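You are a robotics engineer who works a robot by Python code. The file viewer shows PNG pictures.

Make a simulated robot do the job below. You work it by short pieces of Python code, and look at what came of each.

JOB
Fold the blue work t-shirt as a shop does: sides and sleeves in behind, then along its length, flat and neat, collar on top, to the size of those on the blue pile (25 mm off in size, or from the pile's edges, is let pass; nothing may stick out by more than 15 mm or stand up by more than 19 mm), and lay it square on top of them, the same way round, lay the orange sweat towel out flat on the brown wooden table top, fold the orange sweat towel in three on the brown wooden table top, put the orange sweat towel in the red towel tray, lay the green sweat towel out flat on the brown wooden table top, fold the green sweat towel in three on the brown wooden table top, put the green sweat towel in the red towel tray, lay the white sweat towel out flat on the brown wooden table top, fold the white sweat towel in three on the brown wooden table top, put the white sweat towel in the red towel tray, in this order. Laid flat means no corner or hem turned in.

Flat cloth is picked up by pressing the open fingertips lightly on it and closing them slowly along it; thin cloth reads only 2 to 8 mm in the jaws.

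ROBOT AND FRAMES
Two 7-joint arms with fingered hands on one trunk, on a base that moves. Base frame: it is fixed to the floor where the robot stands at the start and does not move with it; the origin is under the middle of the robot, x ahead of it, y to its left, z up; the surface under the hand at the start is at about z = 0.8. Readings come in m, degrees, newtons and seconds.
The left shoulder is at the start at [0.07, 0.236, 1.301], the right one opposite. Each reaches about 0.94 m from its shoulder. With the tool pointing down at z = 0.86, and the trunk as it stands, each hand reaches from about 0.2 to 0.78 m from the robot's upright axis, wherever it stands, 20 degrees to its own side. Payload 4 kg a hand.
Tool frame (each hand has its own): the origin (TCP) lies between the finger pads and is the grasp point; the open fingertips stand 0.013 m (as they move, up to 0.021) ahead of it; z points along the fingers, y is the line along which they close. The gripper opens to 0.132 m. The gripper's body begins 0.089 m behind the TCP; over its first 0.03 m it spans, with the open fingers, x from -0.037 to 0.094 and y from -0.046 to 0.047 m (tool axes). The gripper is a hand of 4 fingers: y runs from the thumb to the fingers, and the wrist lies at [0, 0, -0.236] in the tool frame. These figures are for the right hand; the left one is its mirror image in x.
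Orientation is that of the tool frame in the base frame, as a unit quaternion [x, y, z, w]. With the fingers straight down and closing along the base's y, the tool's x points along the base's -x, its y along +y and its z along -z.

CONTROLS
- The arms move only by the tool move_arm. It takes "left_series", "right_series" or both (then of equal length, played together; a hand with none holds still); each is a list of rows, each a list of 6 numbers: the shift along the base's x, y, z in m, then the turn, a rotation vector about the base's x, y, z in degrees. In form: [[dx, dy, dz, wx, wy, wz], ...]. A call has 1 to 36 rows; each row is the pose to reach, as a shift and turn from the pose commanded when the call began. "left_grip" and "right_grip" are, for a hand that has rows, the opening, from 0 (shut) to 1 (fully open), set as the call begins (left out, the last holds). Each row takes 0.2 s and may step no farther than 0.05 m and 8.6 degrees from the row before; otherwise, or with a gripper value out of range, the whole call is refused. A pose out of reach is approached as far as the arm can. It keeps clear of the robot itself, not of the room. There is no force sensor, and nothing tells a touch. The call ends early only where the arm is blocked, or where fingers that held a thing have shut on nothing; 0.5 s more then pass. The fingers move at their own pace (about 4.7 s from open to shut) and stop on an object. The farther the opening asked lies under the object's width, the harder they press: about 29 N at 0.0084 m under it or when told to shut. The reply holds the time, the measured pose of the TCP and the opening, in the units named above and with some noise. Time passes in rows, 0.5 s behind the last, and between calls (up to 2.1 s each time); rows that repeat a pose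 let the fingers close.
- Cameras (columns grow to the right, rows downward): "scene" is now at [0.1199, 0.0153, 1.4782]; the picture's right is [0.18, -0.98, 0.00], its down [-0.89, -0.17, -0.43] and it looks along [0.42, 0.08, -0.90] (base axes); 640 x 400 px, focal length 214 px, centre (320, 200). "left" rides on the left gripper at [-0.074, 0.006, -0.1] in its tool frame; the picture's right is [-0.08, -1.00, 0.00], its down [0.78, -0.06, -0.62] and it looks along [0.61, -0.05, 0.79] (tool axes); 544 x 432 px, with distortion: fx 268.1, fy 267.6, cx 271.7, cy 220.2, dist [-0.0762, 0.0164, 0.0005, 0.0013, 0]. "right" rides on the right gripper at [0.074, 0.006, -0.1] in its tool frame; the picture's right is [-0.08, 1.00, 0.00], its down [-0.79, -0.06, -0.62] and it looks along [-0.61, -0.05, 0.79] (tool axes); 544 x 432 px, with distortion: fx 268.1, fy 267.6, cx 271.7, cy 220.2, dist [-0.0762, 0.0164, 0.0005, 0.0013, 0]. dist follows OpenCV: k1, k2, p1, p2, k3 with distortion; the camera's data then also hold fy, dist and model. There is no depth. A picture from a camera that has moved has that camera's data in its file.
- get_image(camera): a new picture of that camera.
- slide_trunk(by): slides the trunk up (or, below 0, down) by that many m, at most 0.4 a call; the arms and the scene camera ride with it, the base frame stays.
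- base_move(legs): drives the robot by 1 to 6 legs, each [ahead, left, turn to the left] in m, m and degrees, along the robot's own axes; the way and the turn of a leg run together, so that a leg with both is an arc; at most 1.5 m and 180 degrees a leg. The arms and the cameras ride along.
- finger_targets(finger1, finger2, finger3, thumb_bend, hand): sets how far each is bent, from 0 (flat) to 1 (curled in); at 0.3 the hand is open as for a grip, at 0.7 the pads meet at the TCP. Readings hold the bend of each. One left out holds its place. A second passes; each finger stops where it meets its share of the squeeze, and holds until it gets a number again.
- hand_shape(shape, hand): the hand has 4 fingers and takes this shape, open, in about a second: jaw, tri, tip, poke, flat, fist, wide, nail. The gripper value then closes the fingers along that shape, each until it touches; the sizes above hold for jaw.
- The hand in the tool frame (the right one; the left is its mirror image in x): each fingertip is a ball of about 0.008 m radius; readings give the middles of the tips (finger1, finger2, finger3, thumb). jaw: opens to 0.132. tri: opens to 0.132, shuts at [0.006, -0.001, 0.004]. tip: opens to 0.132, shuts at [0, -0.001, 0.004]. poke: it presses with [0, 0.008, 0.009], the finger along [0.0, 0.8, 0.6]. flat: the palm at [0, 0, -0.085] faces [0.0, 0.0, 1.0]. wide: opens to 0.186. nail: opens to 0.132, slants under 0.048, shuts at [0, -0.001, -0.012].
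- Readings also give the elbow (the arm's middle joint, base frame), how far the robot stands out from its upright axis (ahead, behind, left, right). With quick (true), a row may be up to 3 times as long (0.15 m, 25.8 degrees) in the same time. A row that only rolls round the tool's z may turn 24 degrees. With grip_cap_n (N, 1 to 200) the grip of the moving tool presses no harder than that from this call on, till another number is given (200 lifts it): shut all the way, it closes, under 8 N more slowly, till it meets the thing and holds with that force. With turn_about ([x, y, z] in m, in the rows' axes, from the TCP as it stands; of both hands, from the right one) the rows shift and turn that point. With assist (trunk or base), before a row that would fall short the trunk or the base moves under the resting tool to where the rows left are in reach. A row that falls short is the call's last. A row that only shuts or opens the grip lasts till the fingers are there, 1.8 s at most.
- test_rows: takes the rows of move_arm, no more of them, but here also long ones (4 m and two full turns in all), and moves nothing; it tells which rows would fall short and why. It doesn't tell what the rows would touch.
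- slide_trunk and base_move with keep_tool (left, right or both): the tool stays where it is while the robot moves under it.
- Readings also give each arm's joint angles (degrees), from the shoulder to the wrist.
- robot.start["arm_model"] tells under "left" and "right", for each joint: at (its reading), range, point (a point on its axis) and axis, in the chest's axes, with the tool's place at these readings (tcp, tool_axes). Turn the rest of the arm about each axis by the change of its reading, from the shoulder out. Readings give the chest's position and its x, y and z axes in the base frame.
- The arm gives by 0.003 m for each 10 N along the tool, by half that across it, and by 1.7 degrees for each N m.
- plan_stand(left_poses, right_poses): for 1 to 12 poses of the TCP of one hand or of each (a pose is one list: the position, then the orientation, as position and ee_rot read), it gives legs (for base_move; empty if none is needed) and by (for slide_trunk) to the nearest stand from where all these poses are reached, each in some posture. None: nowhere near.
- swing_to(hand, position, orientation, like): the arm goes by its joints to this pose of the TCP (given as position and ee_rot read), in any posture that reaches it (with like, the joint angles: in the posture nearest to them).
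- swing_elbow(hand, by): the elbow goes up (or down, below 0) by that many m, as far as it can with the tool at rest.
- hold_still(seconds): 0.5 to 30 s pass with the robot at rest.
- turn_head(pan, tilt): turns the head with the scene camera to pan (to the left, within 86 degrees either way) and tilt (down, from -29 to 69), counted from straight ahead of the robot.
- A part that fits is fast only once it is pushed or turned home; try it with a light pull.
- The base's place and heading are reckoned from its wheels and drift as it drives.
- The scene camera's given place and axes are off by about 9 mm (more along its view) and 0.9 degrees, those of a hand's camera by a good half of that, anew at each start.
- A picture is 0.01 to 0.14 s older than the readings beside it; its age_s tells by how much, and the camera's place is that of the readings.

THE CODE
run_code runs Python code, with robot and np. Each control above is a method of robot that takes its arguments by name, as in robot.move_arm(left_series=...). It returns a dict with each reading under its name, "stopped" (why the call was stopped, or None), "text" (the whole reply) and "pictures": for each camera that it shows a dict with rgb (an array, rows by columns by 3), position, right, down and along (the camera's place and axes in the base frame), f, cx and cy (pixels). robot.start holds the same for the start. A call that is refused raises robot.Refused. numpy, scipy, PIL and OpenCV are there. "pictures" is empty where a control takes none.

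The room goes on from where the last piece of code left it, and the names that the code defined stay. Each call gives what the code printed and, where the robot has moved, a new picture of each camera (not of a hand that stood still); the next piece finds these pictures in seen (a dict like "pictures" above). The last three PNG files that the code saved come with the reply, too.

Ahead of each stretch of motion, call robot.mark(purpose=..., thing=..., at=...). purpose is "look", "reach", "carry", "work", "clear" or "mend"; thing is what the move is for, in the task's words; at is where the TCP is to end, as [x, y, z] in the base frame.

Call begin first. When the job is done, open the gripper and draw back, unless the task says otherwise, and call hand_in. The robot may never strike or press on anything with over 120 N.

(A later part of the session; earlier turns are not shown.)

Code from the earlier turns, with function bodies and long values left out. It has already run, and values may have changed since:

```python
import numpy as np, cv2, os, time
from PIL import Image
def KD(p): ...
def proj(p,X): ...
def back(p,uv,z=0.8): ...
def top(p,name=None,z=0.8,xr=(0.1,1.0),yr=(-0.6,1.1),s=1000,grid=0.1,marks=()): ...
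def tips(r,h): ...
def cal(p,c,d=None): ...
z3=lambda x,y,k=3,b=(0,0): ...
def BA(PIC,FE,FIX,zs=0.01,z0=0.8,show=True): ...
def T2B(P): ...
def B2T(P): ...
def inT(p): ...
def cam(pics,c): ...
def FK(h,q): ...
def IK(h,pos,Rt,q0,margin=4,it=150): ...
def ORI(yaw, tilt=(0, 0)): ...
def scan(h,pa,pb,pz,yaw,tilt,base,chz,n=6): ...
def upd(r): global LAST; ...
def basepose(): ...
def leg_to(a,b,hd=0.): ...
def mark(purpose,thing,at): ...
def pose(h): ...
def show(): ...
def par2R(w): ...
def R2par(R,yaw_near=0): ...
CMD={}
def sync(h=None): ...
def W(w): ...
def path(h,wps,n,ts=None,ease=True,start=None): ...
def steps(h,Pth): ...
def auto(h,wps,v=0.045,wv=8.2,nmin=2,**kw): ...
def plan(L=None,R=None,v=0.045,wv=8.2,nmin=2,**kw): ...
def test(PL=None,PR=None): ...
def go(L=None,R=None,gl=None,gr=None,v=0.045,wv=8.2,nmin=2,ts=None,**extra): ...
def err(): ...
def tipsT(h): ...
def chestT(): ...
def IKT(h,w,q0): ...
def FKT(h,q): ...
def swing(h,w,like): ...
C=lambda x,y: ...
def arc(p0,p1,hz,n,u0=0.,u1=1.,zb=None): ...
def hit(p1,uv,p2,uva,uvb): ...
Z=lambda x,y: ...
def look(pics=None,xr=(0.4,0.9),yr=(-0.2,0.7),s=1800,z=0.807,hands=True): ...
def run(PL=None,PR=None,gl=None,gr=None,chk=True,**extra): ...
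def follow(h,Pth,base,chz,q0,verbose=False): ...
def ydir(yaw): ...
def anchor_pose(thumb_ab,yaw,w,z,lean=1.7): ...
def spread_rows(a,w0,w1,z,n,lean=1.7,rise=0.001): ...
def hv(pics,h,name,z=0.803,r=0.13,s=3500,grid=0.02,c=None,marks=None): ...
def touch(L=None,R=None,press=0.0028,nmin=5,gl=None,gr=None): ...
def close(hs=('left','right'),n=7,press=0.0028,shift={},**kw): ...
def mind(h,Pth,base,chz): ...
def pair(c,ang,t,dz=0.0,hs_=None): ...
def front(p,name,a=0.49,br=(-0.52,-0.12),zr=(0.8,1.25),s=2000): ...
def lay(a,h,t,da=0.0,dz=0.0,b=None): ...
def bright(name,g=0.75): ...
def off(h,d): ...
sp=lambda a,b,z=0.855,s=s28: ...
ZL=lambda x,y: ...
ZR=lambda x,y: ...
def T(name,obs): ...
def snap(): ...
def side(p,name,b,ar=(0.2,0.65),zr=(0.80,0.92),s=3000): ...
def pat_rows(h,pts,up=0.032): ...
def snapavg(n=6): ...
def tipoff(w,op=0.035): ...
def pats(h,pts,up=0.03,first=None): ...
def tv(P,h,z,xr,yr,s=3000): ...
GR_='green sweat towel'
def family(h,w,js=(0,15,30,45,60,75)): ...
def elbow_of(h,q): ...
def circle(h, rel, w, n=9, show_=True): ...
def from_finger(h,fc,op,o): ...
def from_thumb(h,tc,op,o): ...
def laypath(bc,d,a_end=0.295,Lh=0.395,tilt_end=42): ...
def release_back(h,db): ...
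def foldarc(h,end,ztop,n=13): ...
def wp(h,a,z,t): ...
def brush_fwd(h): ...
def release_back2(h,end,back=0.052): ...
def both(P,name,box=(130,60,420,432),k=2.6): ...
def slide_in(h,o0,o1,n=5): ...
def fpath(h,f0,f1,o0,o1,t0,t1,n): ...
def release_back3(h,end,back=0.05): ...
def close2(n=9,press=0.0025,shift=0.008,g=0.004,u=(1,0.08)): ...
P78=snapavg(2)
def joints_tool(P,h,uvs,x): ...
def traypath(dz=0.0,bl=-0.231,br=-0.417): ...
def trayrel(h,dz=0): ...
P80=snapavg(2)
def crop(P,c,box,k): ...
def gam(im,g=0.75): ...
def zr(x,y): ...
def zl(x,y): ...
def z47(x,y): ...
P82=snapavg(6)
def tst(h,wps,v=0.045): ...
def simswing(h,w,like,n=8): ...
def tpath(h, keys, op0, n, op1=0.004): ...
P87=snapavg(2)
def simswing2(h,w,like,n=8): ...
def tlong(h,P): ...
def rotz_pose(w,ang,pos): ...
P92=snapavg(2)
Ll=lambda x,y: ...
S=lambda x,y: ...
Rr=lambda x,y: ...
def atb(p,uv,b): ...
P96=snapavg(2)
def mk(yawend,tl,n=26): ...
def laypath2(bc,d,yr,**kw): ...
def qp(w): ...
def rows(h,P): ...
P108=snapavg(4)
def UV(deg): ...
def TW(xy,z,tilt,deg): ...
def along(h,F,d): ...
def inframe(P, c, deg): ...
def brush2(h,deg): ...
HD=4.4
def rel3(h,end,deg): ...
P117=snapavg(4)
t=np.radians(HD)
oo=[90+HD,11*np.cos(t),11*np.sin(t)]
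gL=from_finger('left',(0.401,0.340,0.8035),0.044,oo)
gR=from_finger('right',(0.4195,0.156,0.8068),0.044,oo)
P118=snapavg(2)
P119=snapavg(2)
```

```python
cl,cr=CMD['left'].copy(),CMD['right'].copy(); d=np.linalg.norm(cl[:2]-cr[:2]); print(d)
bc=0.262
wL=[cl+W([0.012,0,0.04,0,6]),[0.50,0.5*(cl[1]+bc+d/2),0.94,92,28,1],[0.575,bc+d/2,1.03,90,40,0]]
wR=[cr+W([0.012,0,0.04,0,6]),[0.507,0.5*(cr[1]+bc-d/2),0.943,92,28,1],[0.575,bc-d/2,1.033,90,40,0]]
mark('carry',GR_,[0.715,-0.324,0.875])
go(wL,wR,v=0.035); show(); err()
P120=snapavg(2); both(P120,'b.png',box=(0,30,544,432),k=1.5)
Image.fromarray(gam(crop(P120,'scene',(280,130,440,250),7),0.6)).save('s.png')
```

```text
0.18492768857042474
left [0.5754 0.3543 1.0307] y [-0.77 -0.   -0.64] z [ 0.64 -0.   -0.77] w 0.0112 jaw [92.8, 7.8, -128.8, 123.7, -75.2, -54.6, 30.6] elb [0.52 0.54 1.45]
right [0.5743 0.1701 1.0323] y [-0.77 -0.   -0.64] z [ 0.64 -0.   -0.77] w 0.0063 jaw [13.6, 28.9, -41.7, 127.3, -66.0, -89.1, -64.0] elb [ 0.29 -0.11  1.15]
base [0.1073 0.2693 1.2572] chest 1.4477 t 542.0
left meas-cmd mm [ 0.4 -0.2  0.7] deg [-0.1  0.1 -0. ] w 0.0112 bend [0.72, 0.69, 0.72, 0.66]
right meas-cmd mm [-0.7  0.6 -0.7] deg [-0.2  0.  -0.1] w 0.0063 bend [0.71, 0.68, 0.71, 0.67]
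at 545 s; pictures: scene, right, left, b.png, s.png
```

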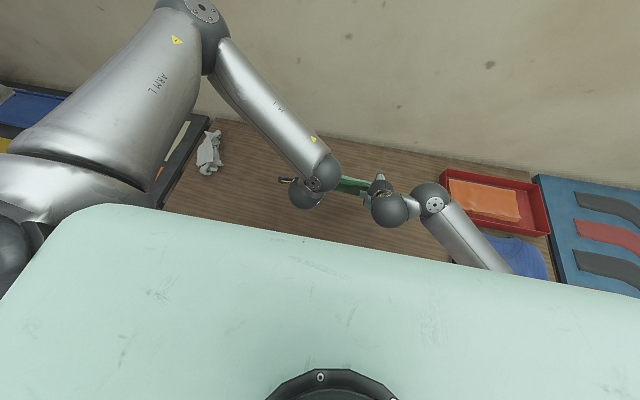

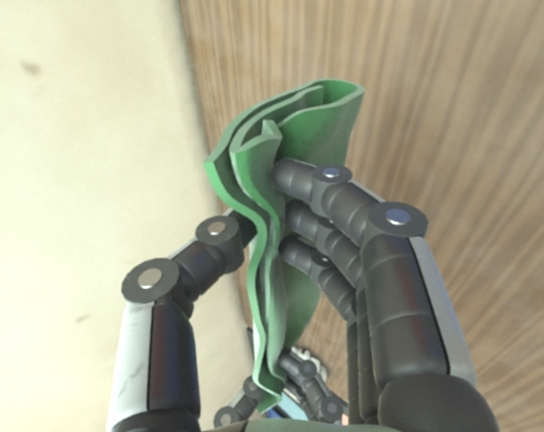

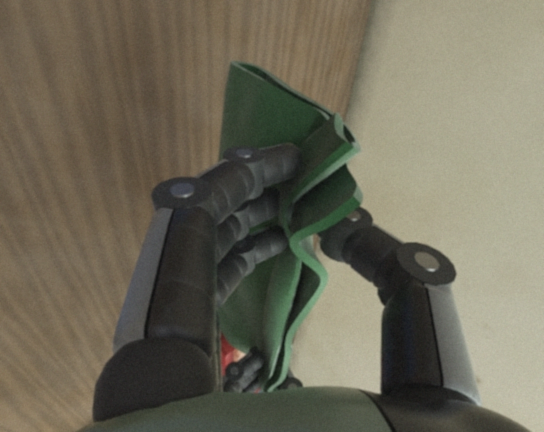

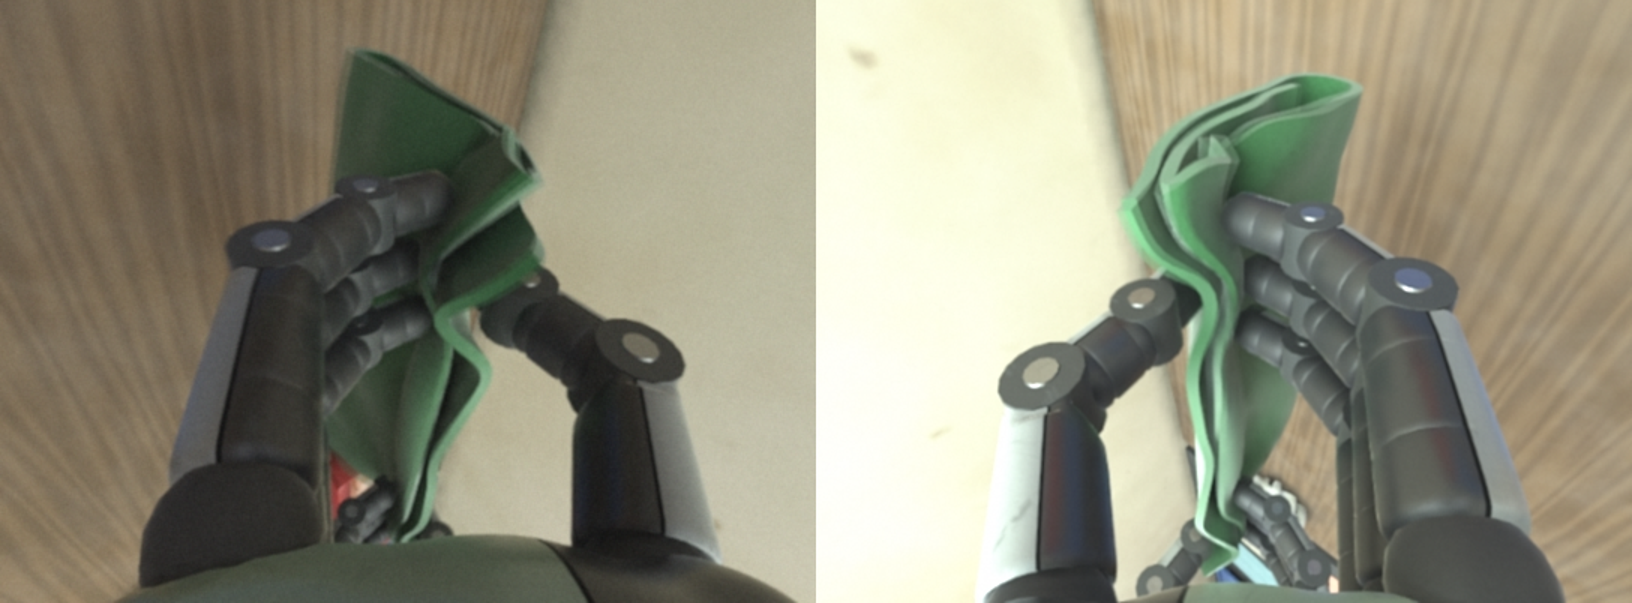

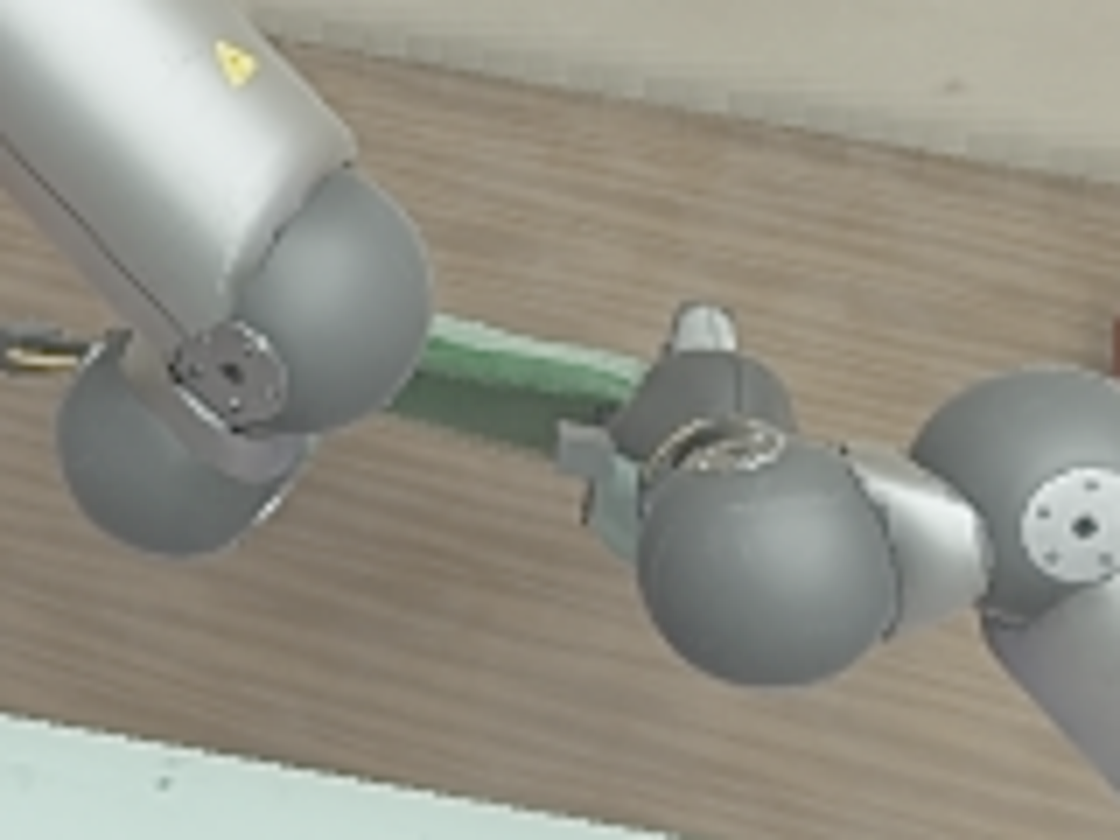

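```python
upd(robot.base_move(legs=[leg_to(0.09,-0.22,0)])); sync(); show()
P121=snapavg(3)
a=top(cam(P121,'scene'),'t.png',z=0.857,xr=(0.55,0.92),yr=(-0.58,-0.05),s=1500,grid=0.05); a=np.array(Image.open('t.png'))
top(cam(P80,'scene'),'t.png',z=0.857,xr=(0.55,0.92),yr=(-0.58,-0.05),s=1500,grid=0.05); b=np.array(Image.open('t.png'))
Image.fromarray(gam(np.vstack([a,b]))).save('s.png')
Image.fromarray(np.vstack([np.hstack([P['left']['rgb'],P['right']['rgb']]) for P in (P121,P78)])).resize((1400,1112)).save('b.png')
```

```text
left [ 0.5575 -0.15    1.0298] y [-0.77  0.01 -0.64] z [ 0.64 -0.01 -0.77] w 0.0053 jaw [92.6, 7.8, -128.8, 123.6, -75.4, -54.7, 30.7] elb [0.51 0.03 1.44]
right [ 0.5552 -0.3344  1.0328] y [-0.77  0.01 -0.64] z [ 0.64 -0.01 -0.77] w 0.0035 jaw [14.2, 29.3, -42.4, 127.2, -65.8, -88.9, -63.6] elb [ 0.26 -0.62  1.15]
base [ 0.0866 -0.2295  0.3572] chest 1.4478 t 548.2
at 548 s; pictures: scene, right, left, t.png, s.png, b.png
```

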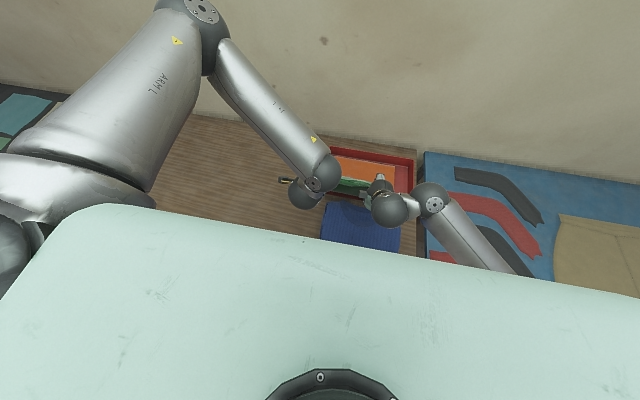

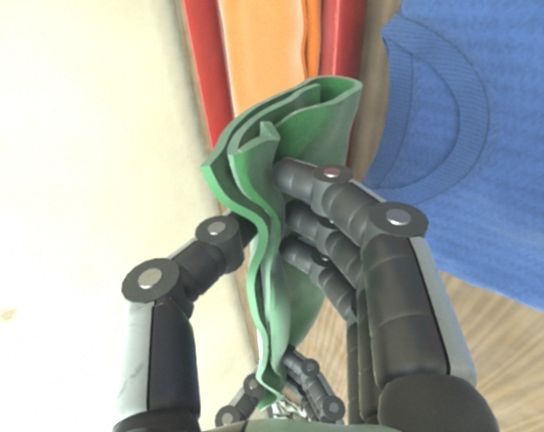

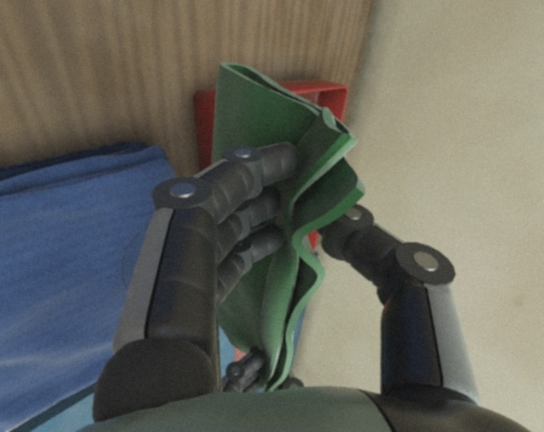

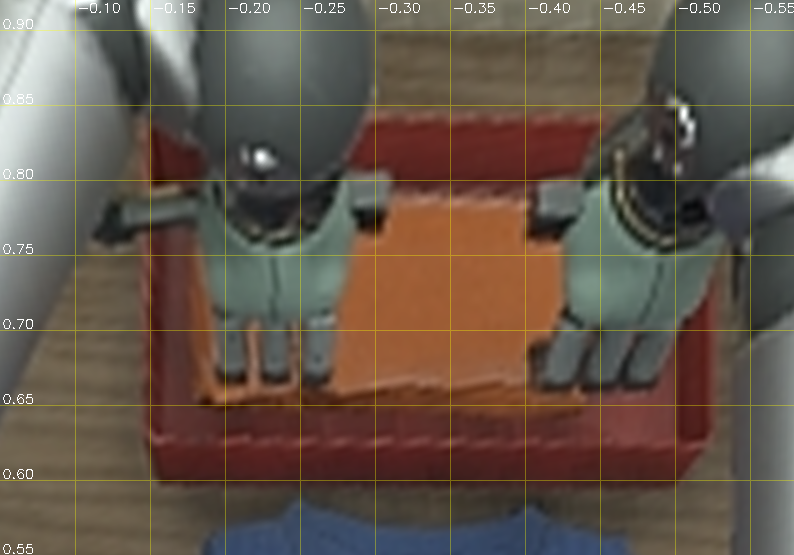

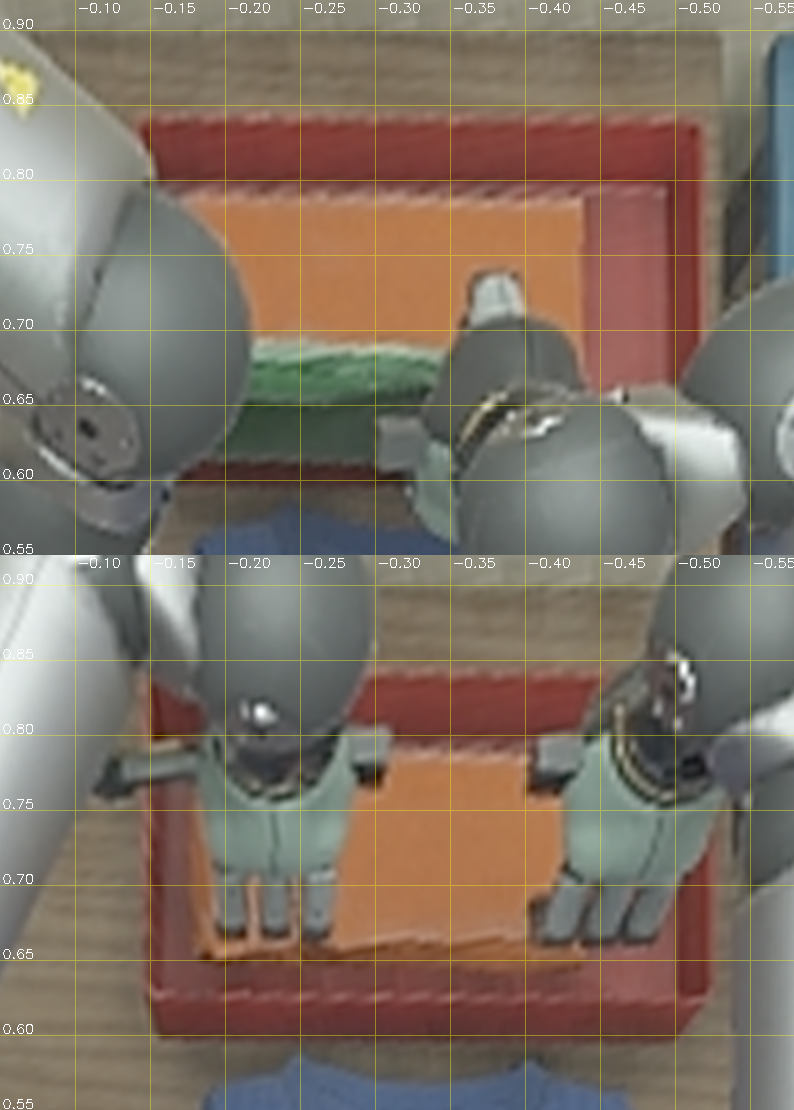

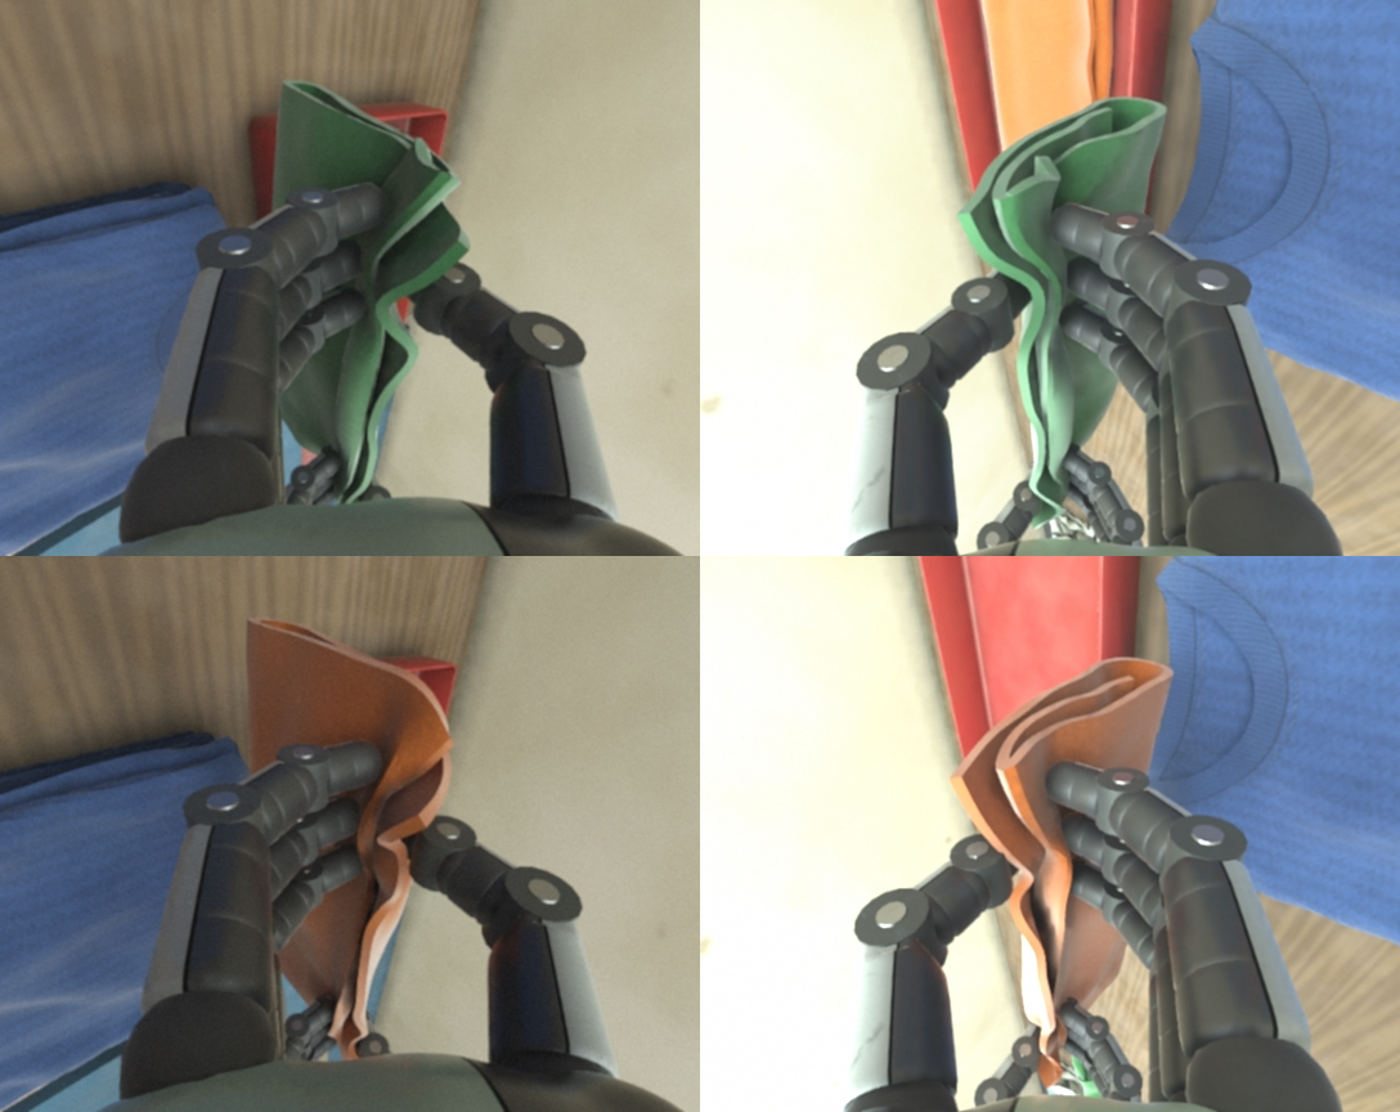

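```python
L,R=traypath(0.018,bl=-0.224,br=-0.4085)
for w in L+R: pass
L[-1][0]=R[-1][0]=0.708
PL,PR=plan(L,R,v=0.035); r=test(PL,PR)
if r['text'].startswith('every'):
    run(PL,PR); show(); err()
    P122=snapavg(3); both(P122,'b.png',box=(0,30,544,432),k=1.5)
    top(cam(P122,'scene'),'s.png',z=0.84,xr=(0.55,0.92),yr=(-0.58,-0.05),s=2000,grid=0.05); bright('s.png')
```

```text
16 rows: every row is in reach
left fingertips at the last pose, as now bent (base frame): [[0.732, -0.039, 0.861], [0.733, -0.062, 0.858], [0.74, -0.085, 0.86], [0.754, -0.058, 0.871]]
right fingertips at the last pose, as now bent (base frame): [[0.781, -0.264, 0.862], [0.772, -0.243, 0.859], [0.77, -0.22, 0.861], [0.795, -0.237, 0.874]]
left [ 0.7069 -0.2247  0.8679] y [-0.88 -0.   -0.47] z [ 0.47  0.   -0.88] w 0.0056 jaw [72.9, 1.0, -124.1, 65.6, -40.9, -28.7, -24.4] elb [ 0.49 -0.01  1.33]
right [ 0.707  -0.4082  0.8706] y [-0.88  0.   -0.47] z [ 0.47  0.   -0.88] w 0.0035 jaw [38.2, 34.0, -65.7, 81.6, -35.0, -48.2, -83.7] elb [ 0.36 -0.63  1.22]
base [ 0.0866 -0.2295  0.3572] chest 1.4477 t 552.7
left meas-cmd mm [-1.1 -0.7  0.9] deg [ 0.1 -0.   0.1] w 0.0056 bend [0.71, 0.68, 0.7, 0.67]
right meas-cmd mm [-1.   0.3  0.6] deg [ 0.2 -0.1 -0.1] w 0.0035 bend [0.7, 0.67, 0.69, 0.68]
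at 553 s; pictures: scene, right, left, b.png, s.png
```

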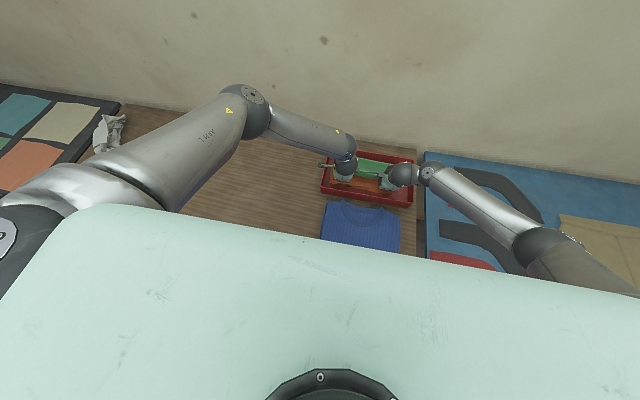

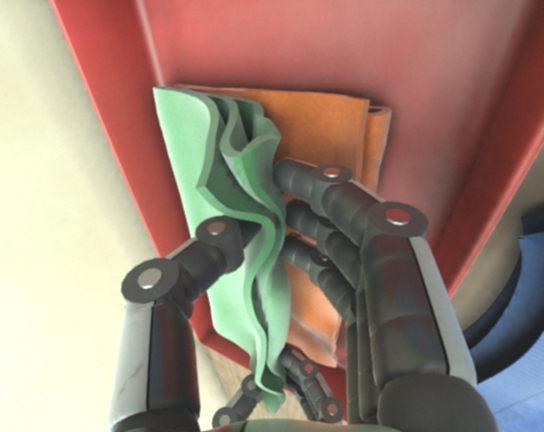

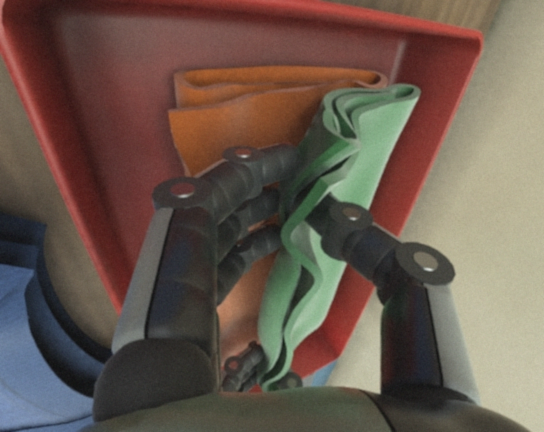

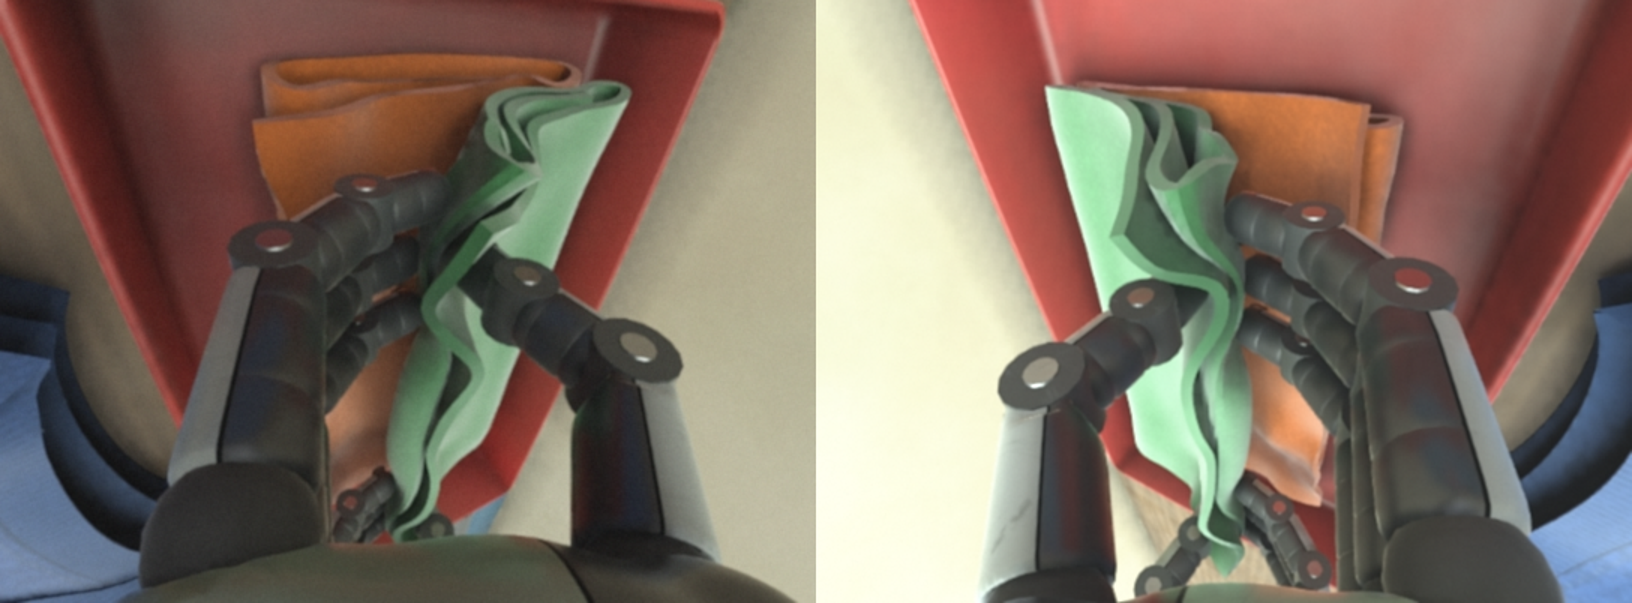

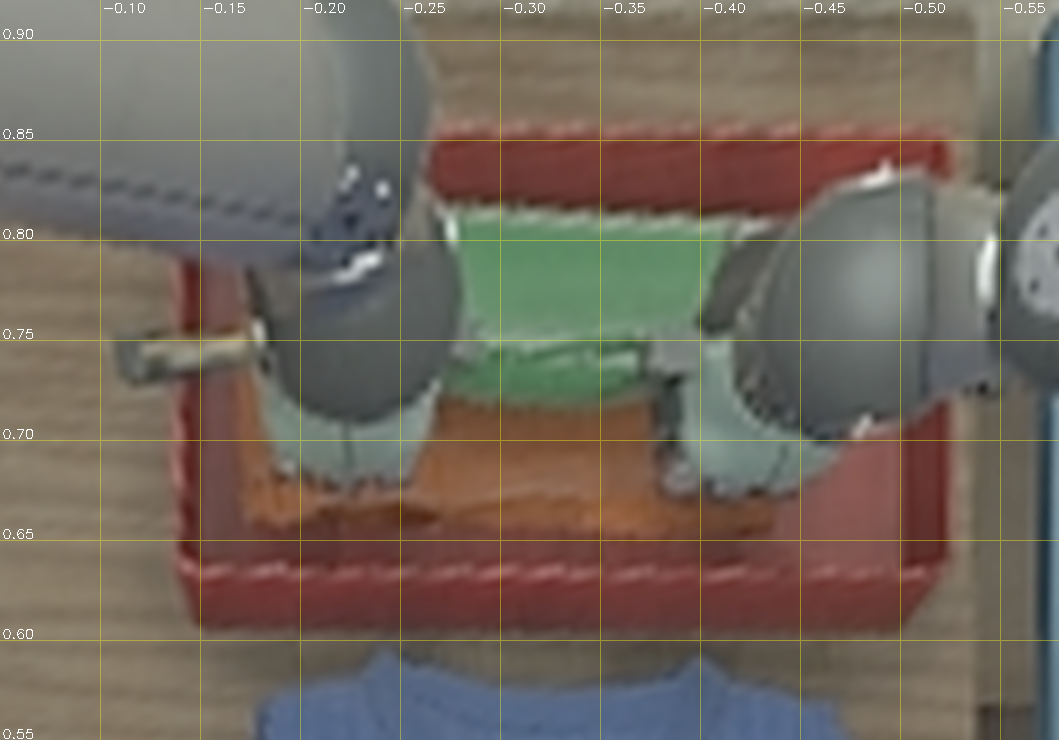

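```python
go([off('left',[-0.014,0,-0.004])],[off('right',[-0.012,0,-0.004])],v=0.006,nmin=3)
mark('clear',GR_,[0.645,-0.316,0.965])
run(trayrel('left'),trayrel('right'),gl=0.036,gr=0.036); show()
P123=snapavg(4); both(P123,'b.png',box=(0,30,544,432),k=1.5)
top(cam(P123,'scene'),'s.png',z=0.84,xr=(0.55,0.92),yr=(-0.58,-0.05),s=2000,grid=0.05); bright('s.png')
```

```text
left [ 0.6436 -0.2239  0.9645] y [-0.96  0.   -0.27] z [ 0.27 -0.   -0.96] w 0.0367 jaw [84.0, 7.1, -115.2, 85.2, -60.2, -19.5, -12.8] elb [0.5  0.02 1.4 ]
right [ 0.645  -0.4085  0.9665] y [-0.96  0.   -0.28] z [ 0.28 -0.   -0.96] w 0.0339 jaw [44.4, 34.6, -55.8, 94.8, -82.7, -47.6, -48.3] elb [ 0.39 -0.64  1.25]
base [ 0.0866 -0.2295  0.3572] chest 1.4477 t 556.2
at 556 s; pictures: scene, right, left, b.png, s.png
```

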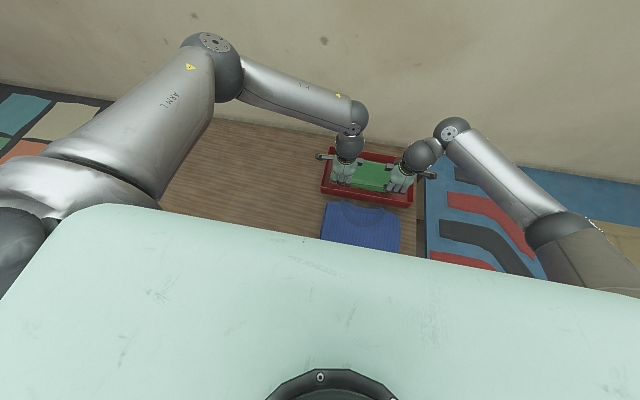

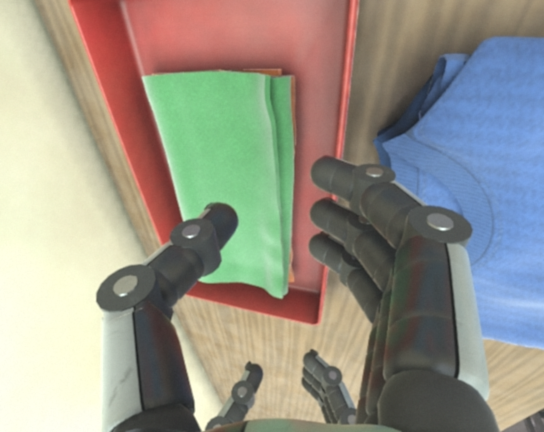

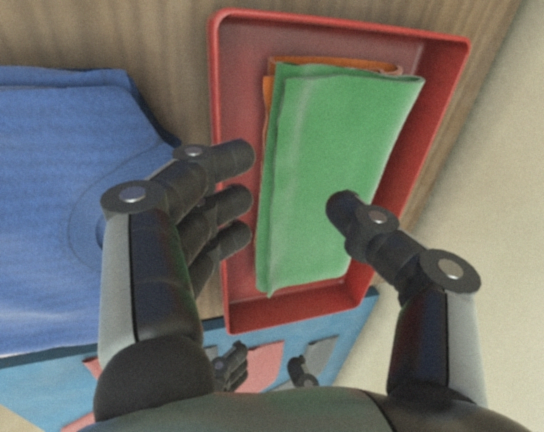

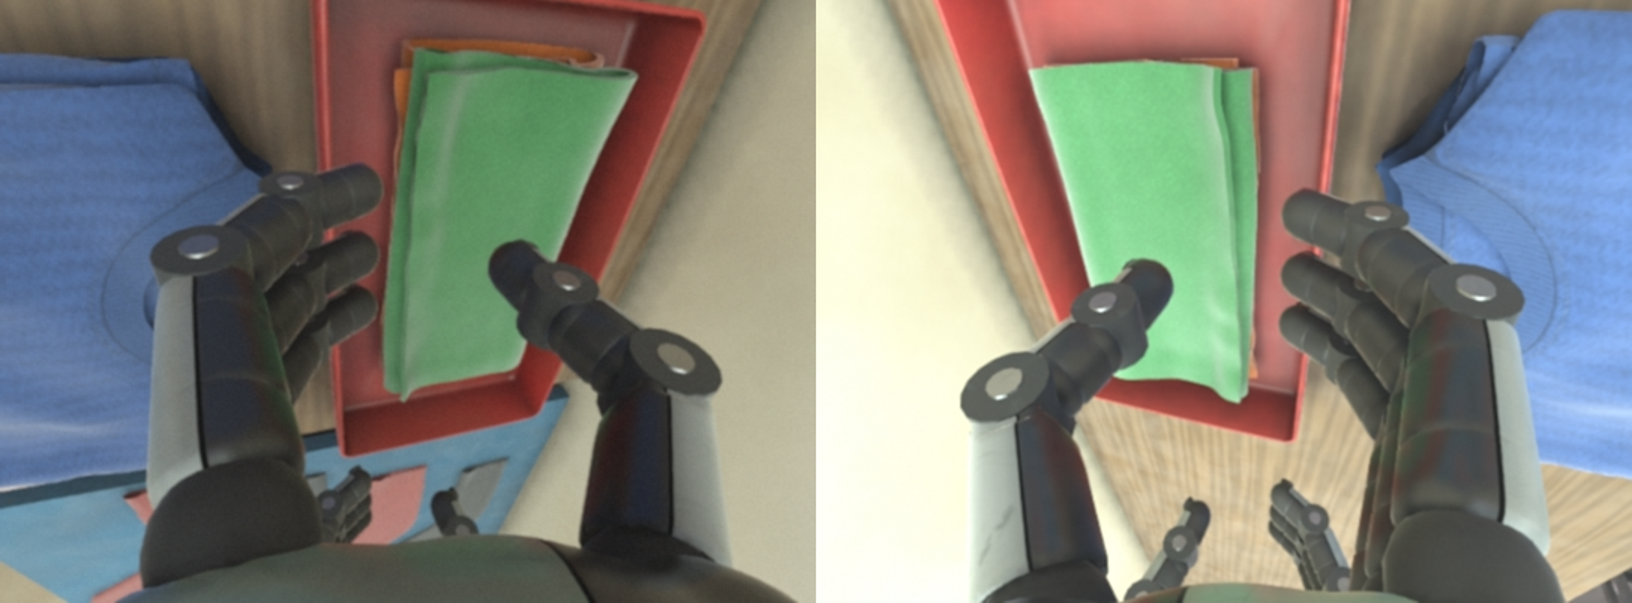

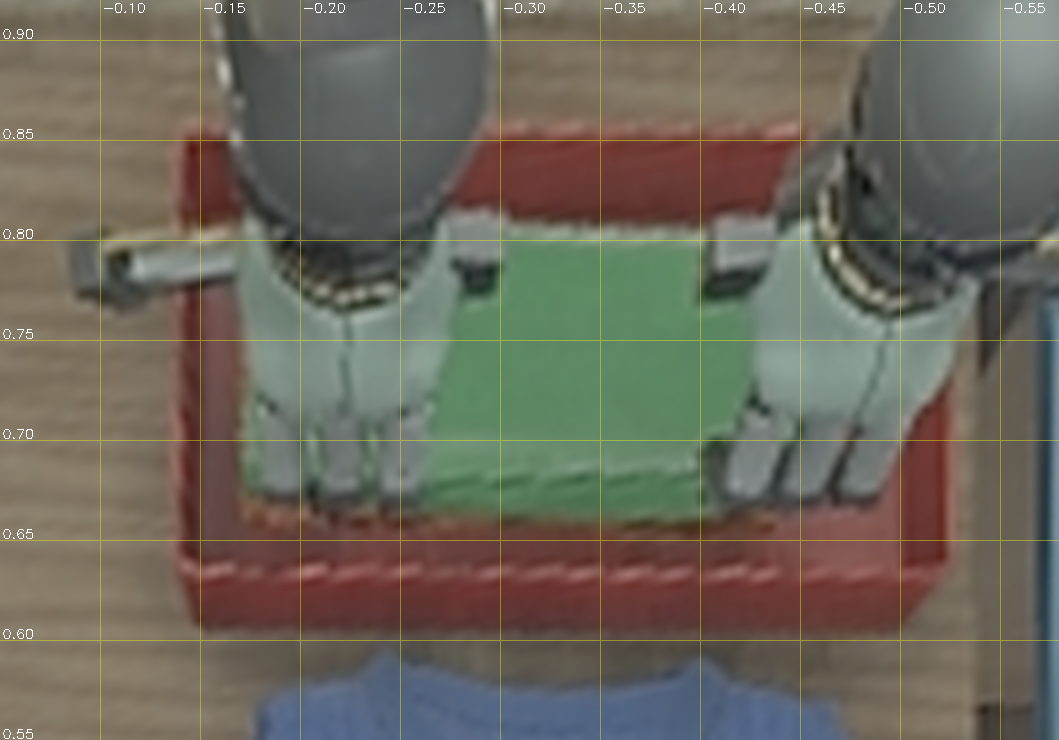

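```python
def around(P,c,X,r,k):
    p=cam(P,c); uv=proj(p,X)[0]; d=np.linalg.norm(p['position']-X); f=KD(p)[0][0,0]; h=int(r/d*f*1.25)
    box=(int(uv[0]-h),int(uv[1]-h),int(uv[0]+h),int(uv[1]+h)); im=Image.fromarray(P[c]['rgb']).crop(box).resize((k,k),Image.BICUBIC)
    print(c,np.round(p['position'],2),box,round(k/(2*h),2)); return np.array(im)
X=np.array([0.74,0.90,0.83])
ims=[around(P,c,X,0.15,640) for P,c in((P82,'left'),(P82,'right'),(P92,'right'),(P96,'scene'),(P87,'right'),(P108,'scene'))]
Image.fromarray(np.vstack([np.hstack(ims[:3]),np.hstack(ims[3:])])).save('w.png')
```

```text
left [0.55 0.89 1.07] (265, -147, 593, 180) 1.95
right [0.56 0.51 1.07] (112, 204, 316, 408) 3.14
right [0.51 0.56 1.39] (82, 72, 228, 218) 4.38
scene [0.16 0.72 1.63] (261, 116, 339, 194) 8.21
right [0.58 0.5  1.36] (336, 152, 482, 298) 4.38
scene [0.22 0.28 1.63] (176, 114, 246, 184) 9.14
at 556 s; pictures: w.png
```

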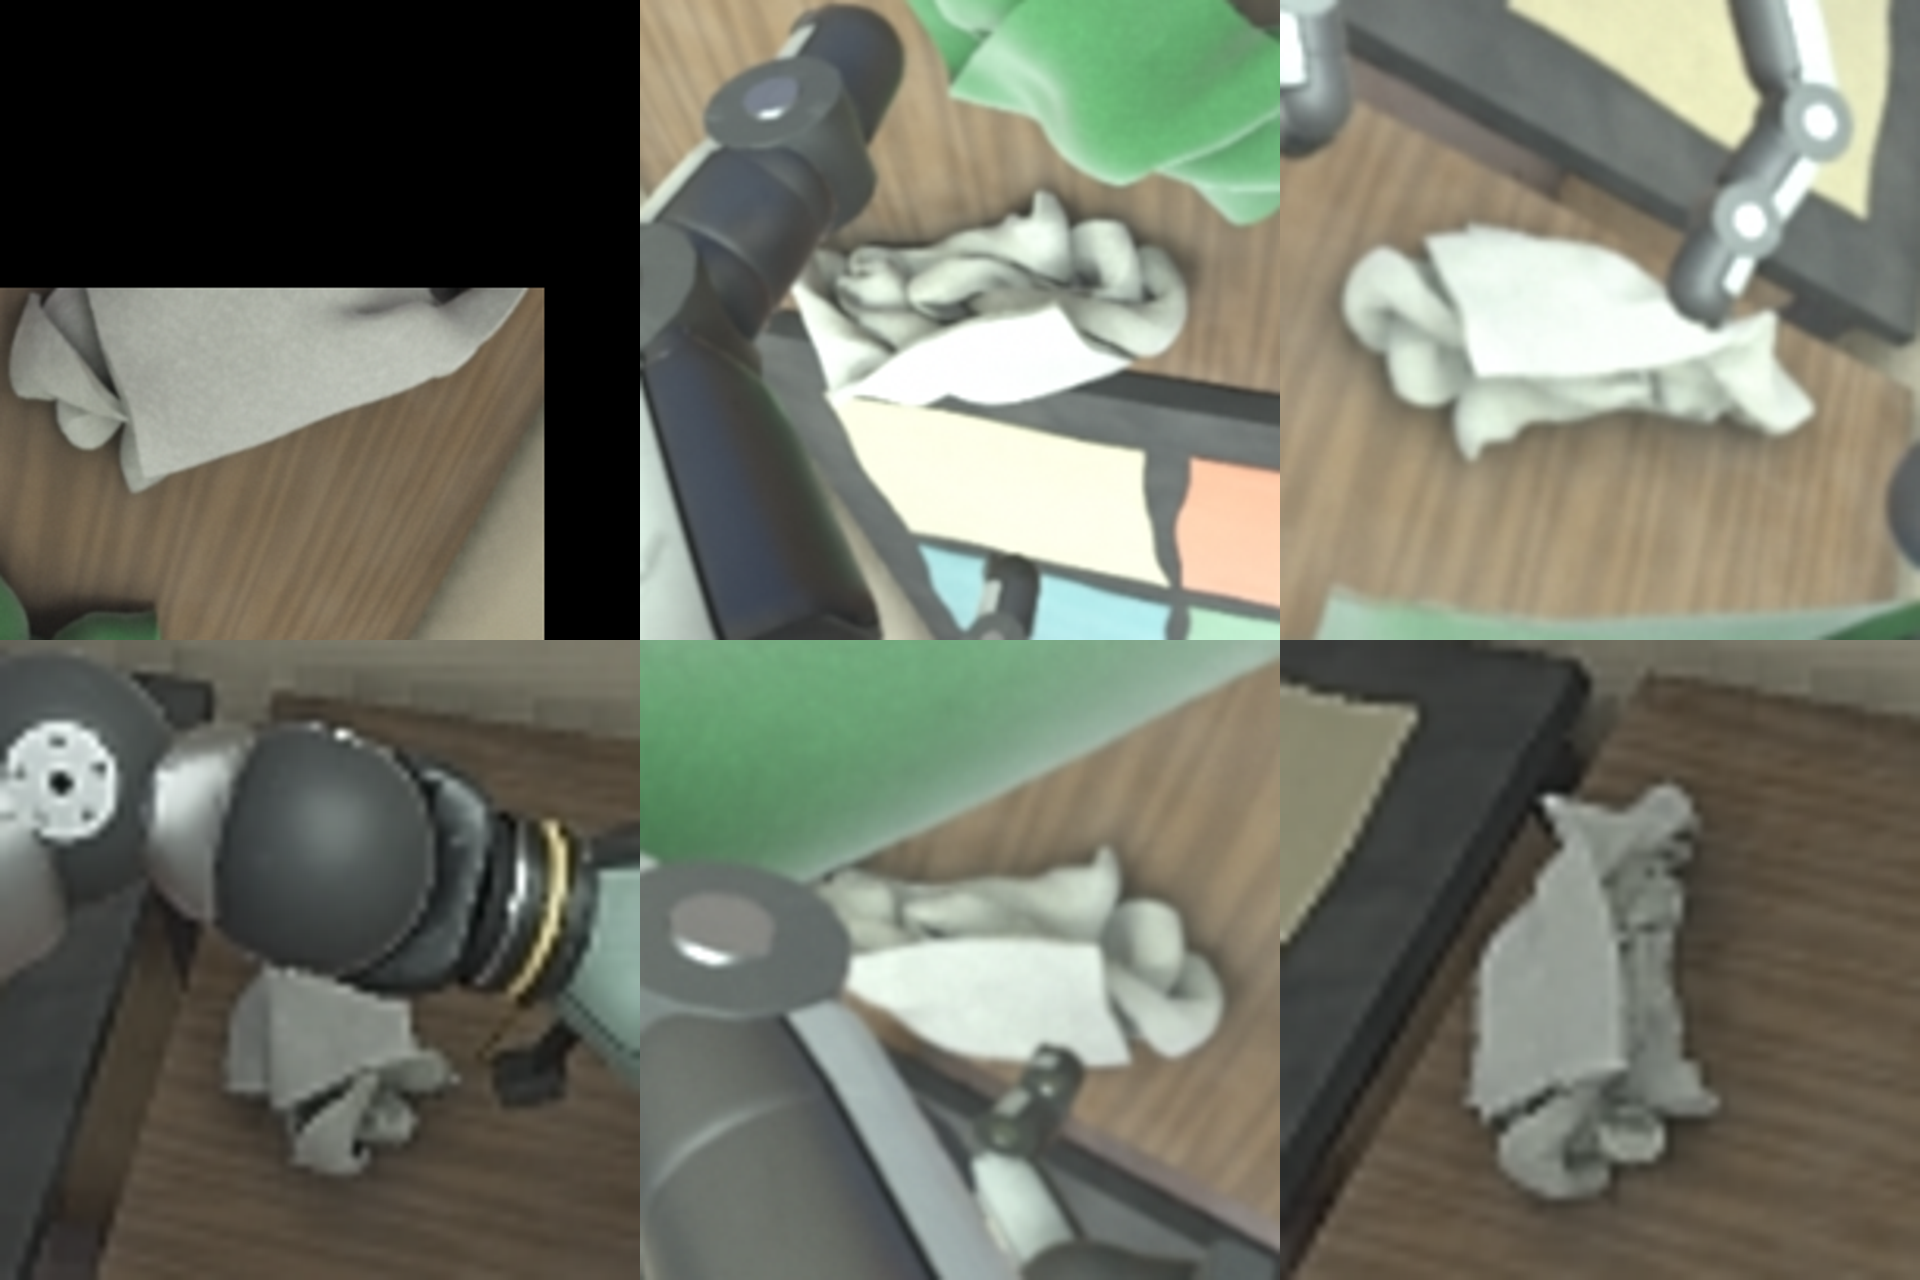

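```python
l82,r82,r92,s96,s108=cam(P82,'left'),cam(P82,'right'),cam(P92,'right'),cam(P96,'scene'),cam(P108,'scene')
A1=lambda x,y:(265+x/1.951,-147+y/1.957); A2=lambda x,y:(112+(x-640)/3.137,204+y/3.137); A3=lambda x,y:(82+(x-1280)/4.384,72+y/4.384)
A4=lambda x,y:(261+x/8.205,116+(y-640)/8.205); A6=lambda x,y:(176+(x-1280)/9.143,114+(y-640)/9.143)
T('W1',[(l82,A1(143,478)),(r82,A2(1058,305)),(r92,A3(1476,375))])
T('e2 fold',[(r82,A2(1133,358)),(r92,A3(1425,240)),(s96,A4(272,1108))])
T('e2 low',[(r92,A3(1470,226)),(s96,A4(228,1090))])
T('W2',[(r82,A2(832,398)),(r92,A3(1773,312)),(s108,A6(1542,796))])
T('far right',[(r82,A2(797,285)),(r92,A3(1813,408))])
T('tip3',[(l82,A1(135,492)),(r82,A2(1043,192)),(r92,A3(1472,458))])
print('e1',[np.round(hit(l82,A1(*q),r92,A3(1476,375),A3(1700,360)),3) for q in((250,442),(350,405),(440,376))])
print('e2',[np.round(hit(l82,A1(*q),r82,A2(1058,305),A2(1133,358)),3) for q in((130,430),(112,370),(90,295))])
Image.fromarray(gam(crop(P82,'left',(260,0,544,130),5),0.9)).save('l.png')
Image.fromarray(crop(P82,'right',(150,255,295,345),9)).save('r.png')
Image.fromarray(crop(P92,'right',(90,112,212,185),11)).save('r2.png')
```

```text
W1 [0.6696 0.8341 0.8505] [[9.2, 1.9], [-0.6, -2.2], [-4.2, -2.5]]
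e2 fold [0.646  0.9067 0.8281] [[-1.1, -1.8], [-0.9, -2.9], [0.7, -0.2]]
e2 low [0.6789 0.9473 0.7839] [[-0.1, 0.0], [-0.0, -0.0]]
W2 [0.8104 0.9344 0.8712] [[-0.1, 0.0], [-1.4, -3.7], [2.1, -0.5]]
far right [0.8757 0.9204 0.8123] [[-6.0, -1.2], [-3.4, -2.8]]
tip3 [0.691  0.8153 0.8003] [[7.5, 1.3], [-1.0, -1.9], [-4.3, -2.3]]
e1 [array([0.711, 0.852, 0.846]), array([0.751, 0.87 , 0.852]), array([0.784, 0.885, 0.86 ])]
e2 [array([0.65 , 0.854, 0.853]), array([0.64 , 0.875, 0.848]), array([0.629, 0.898, 0.843])]
at 556 s; pictures: l.png, r.png, r2.png
```

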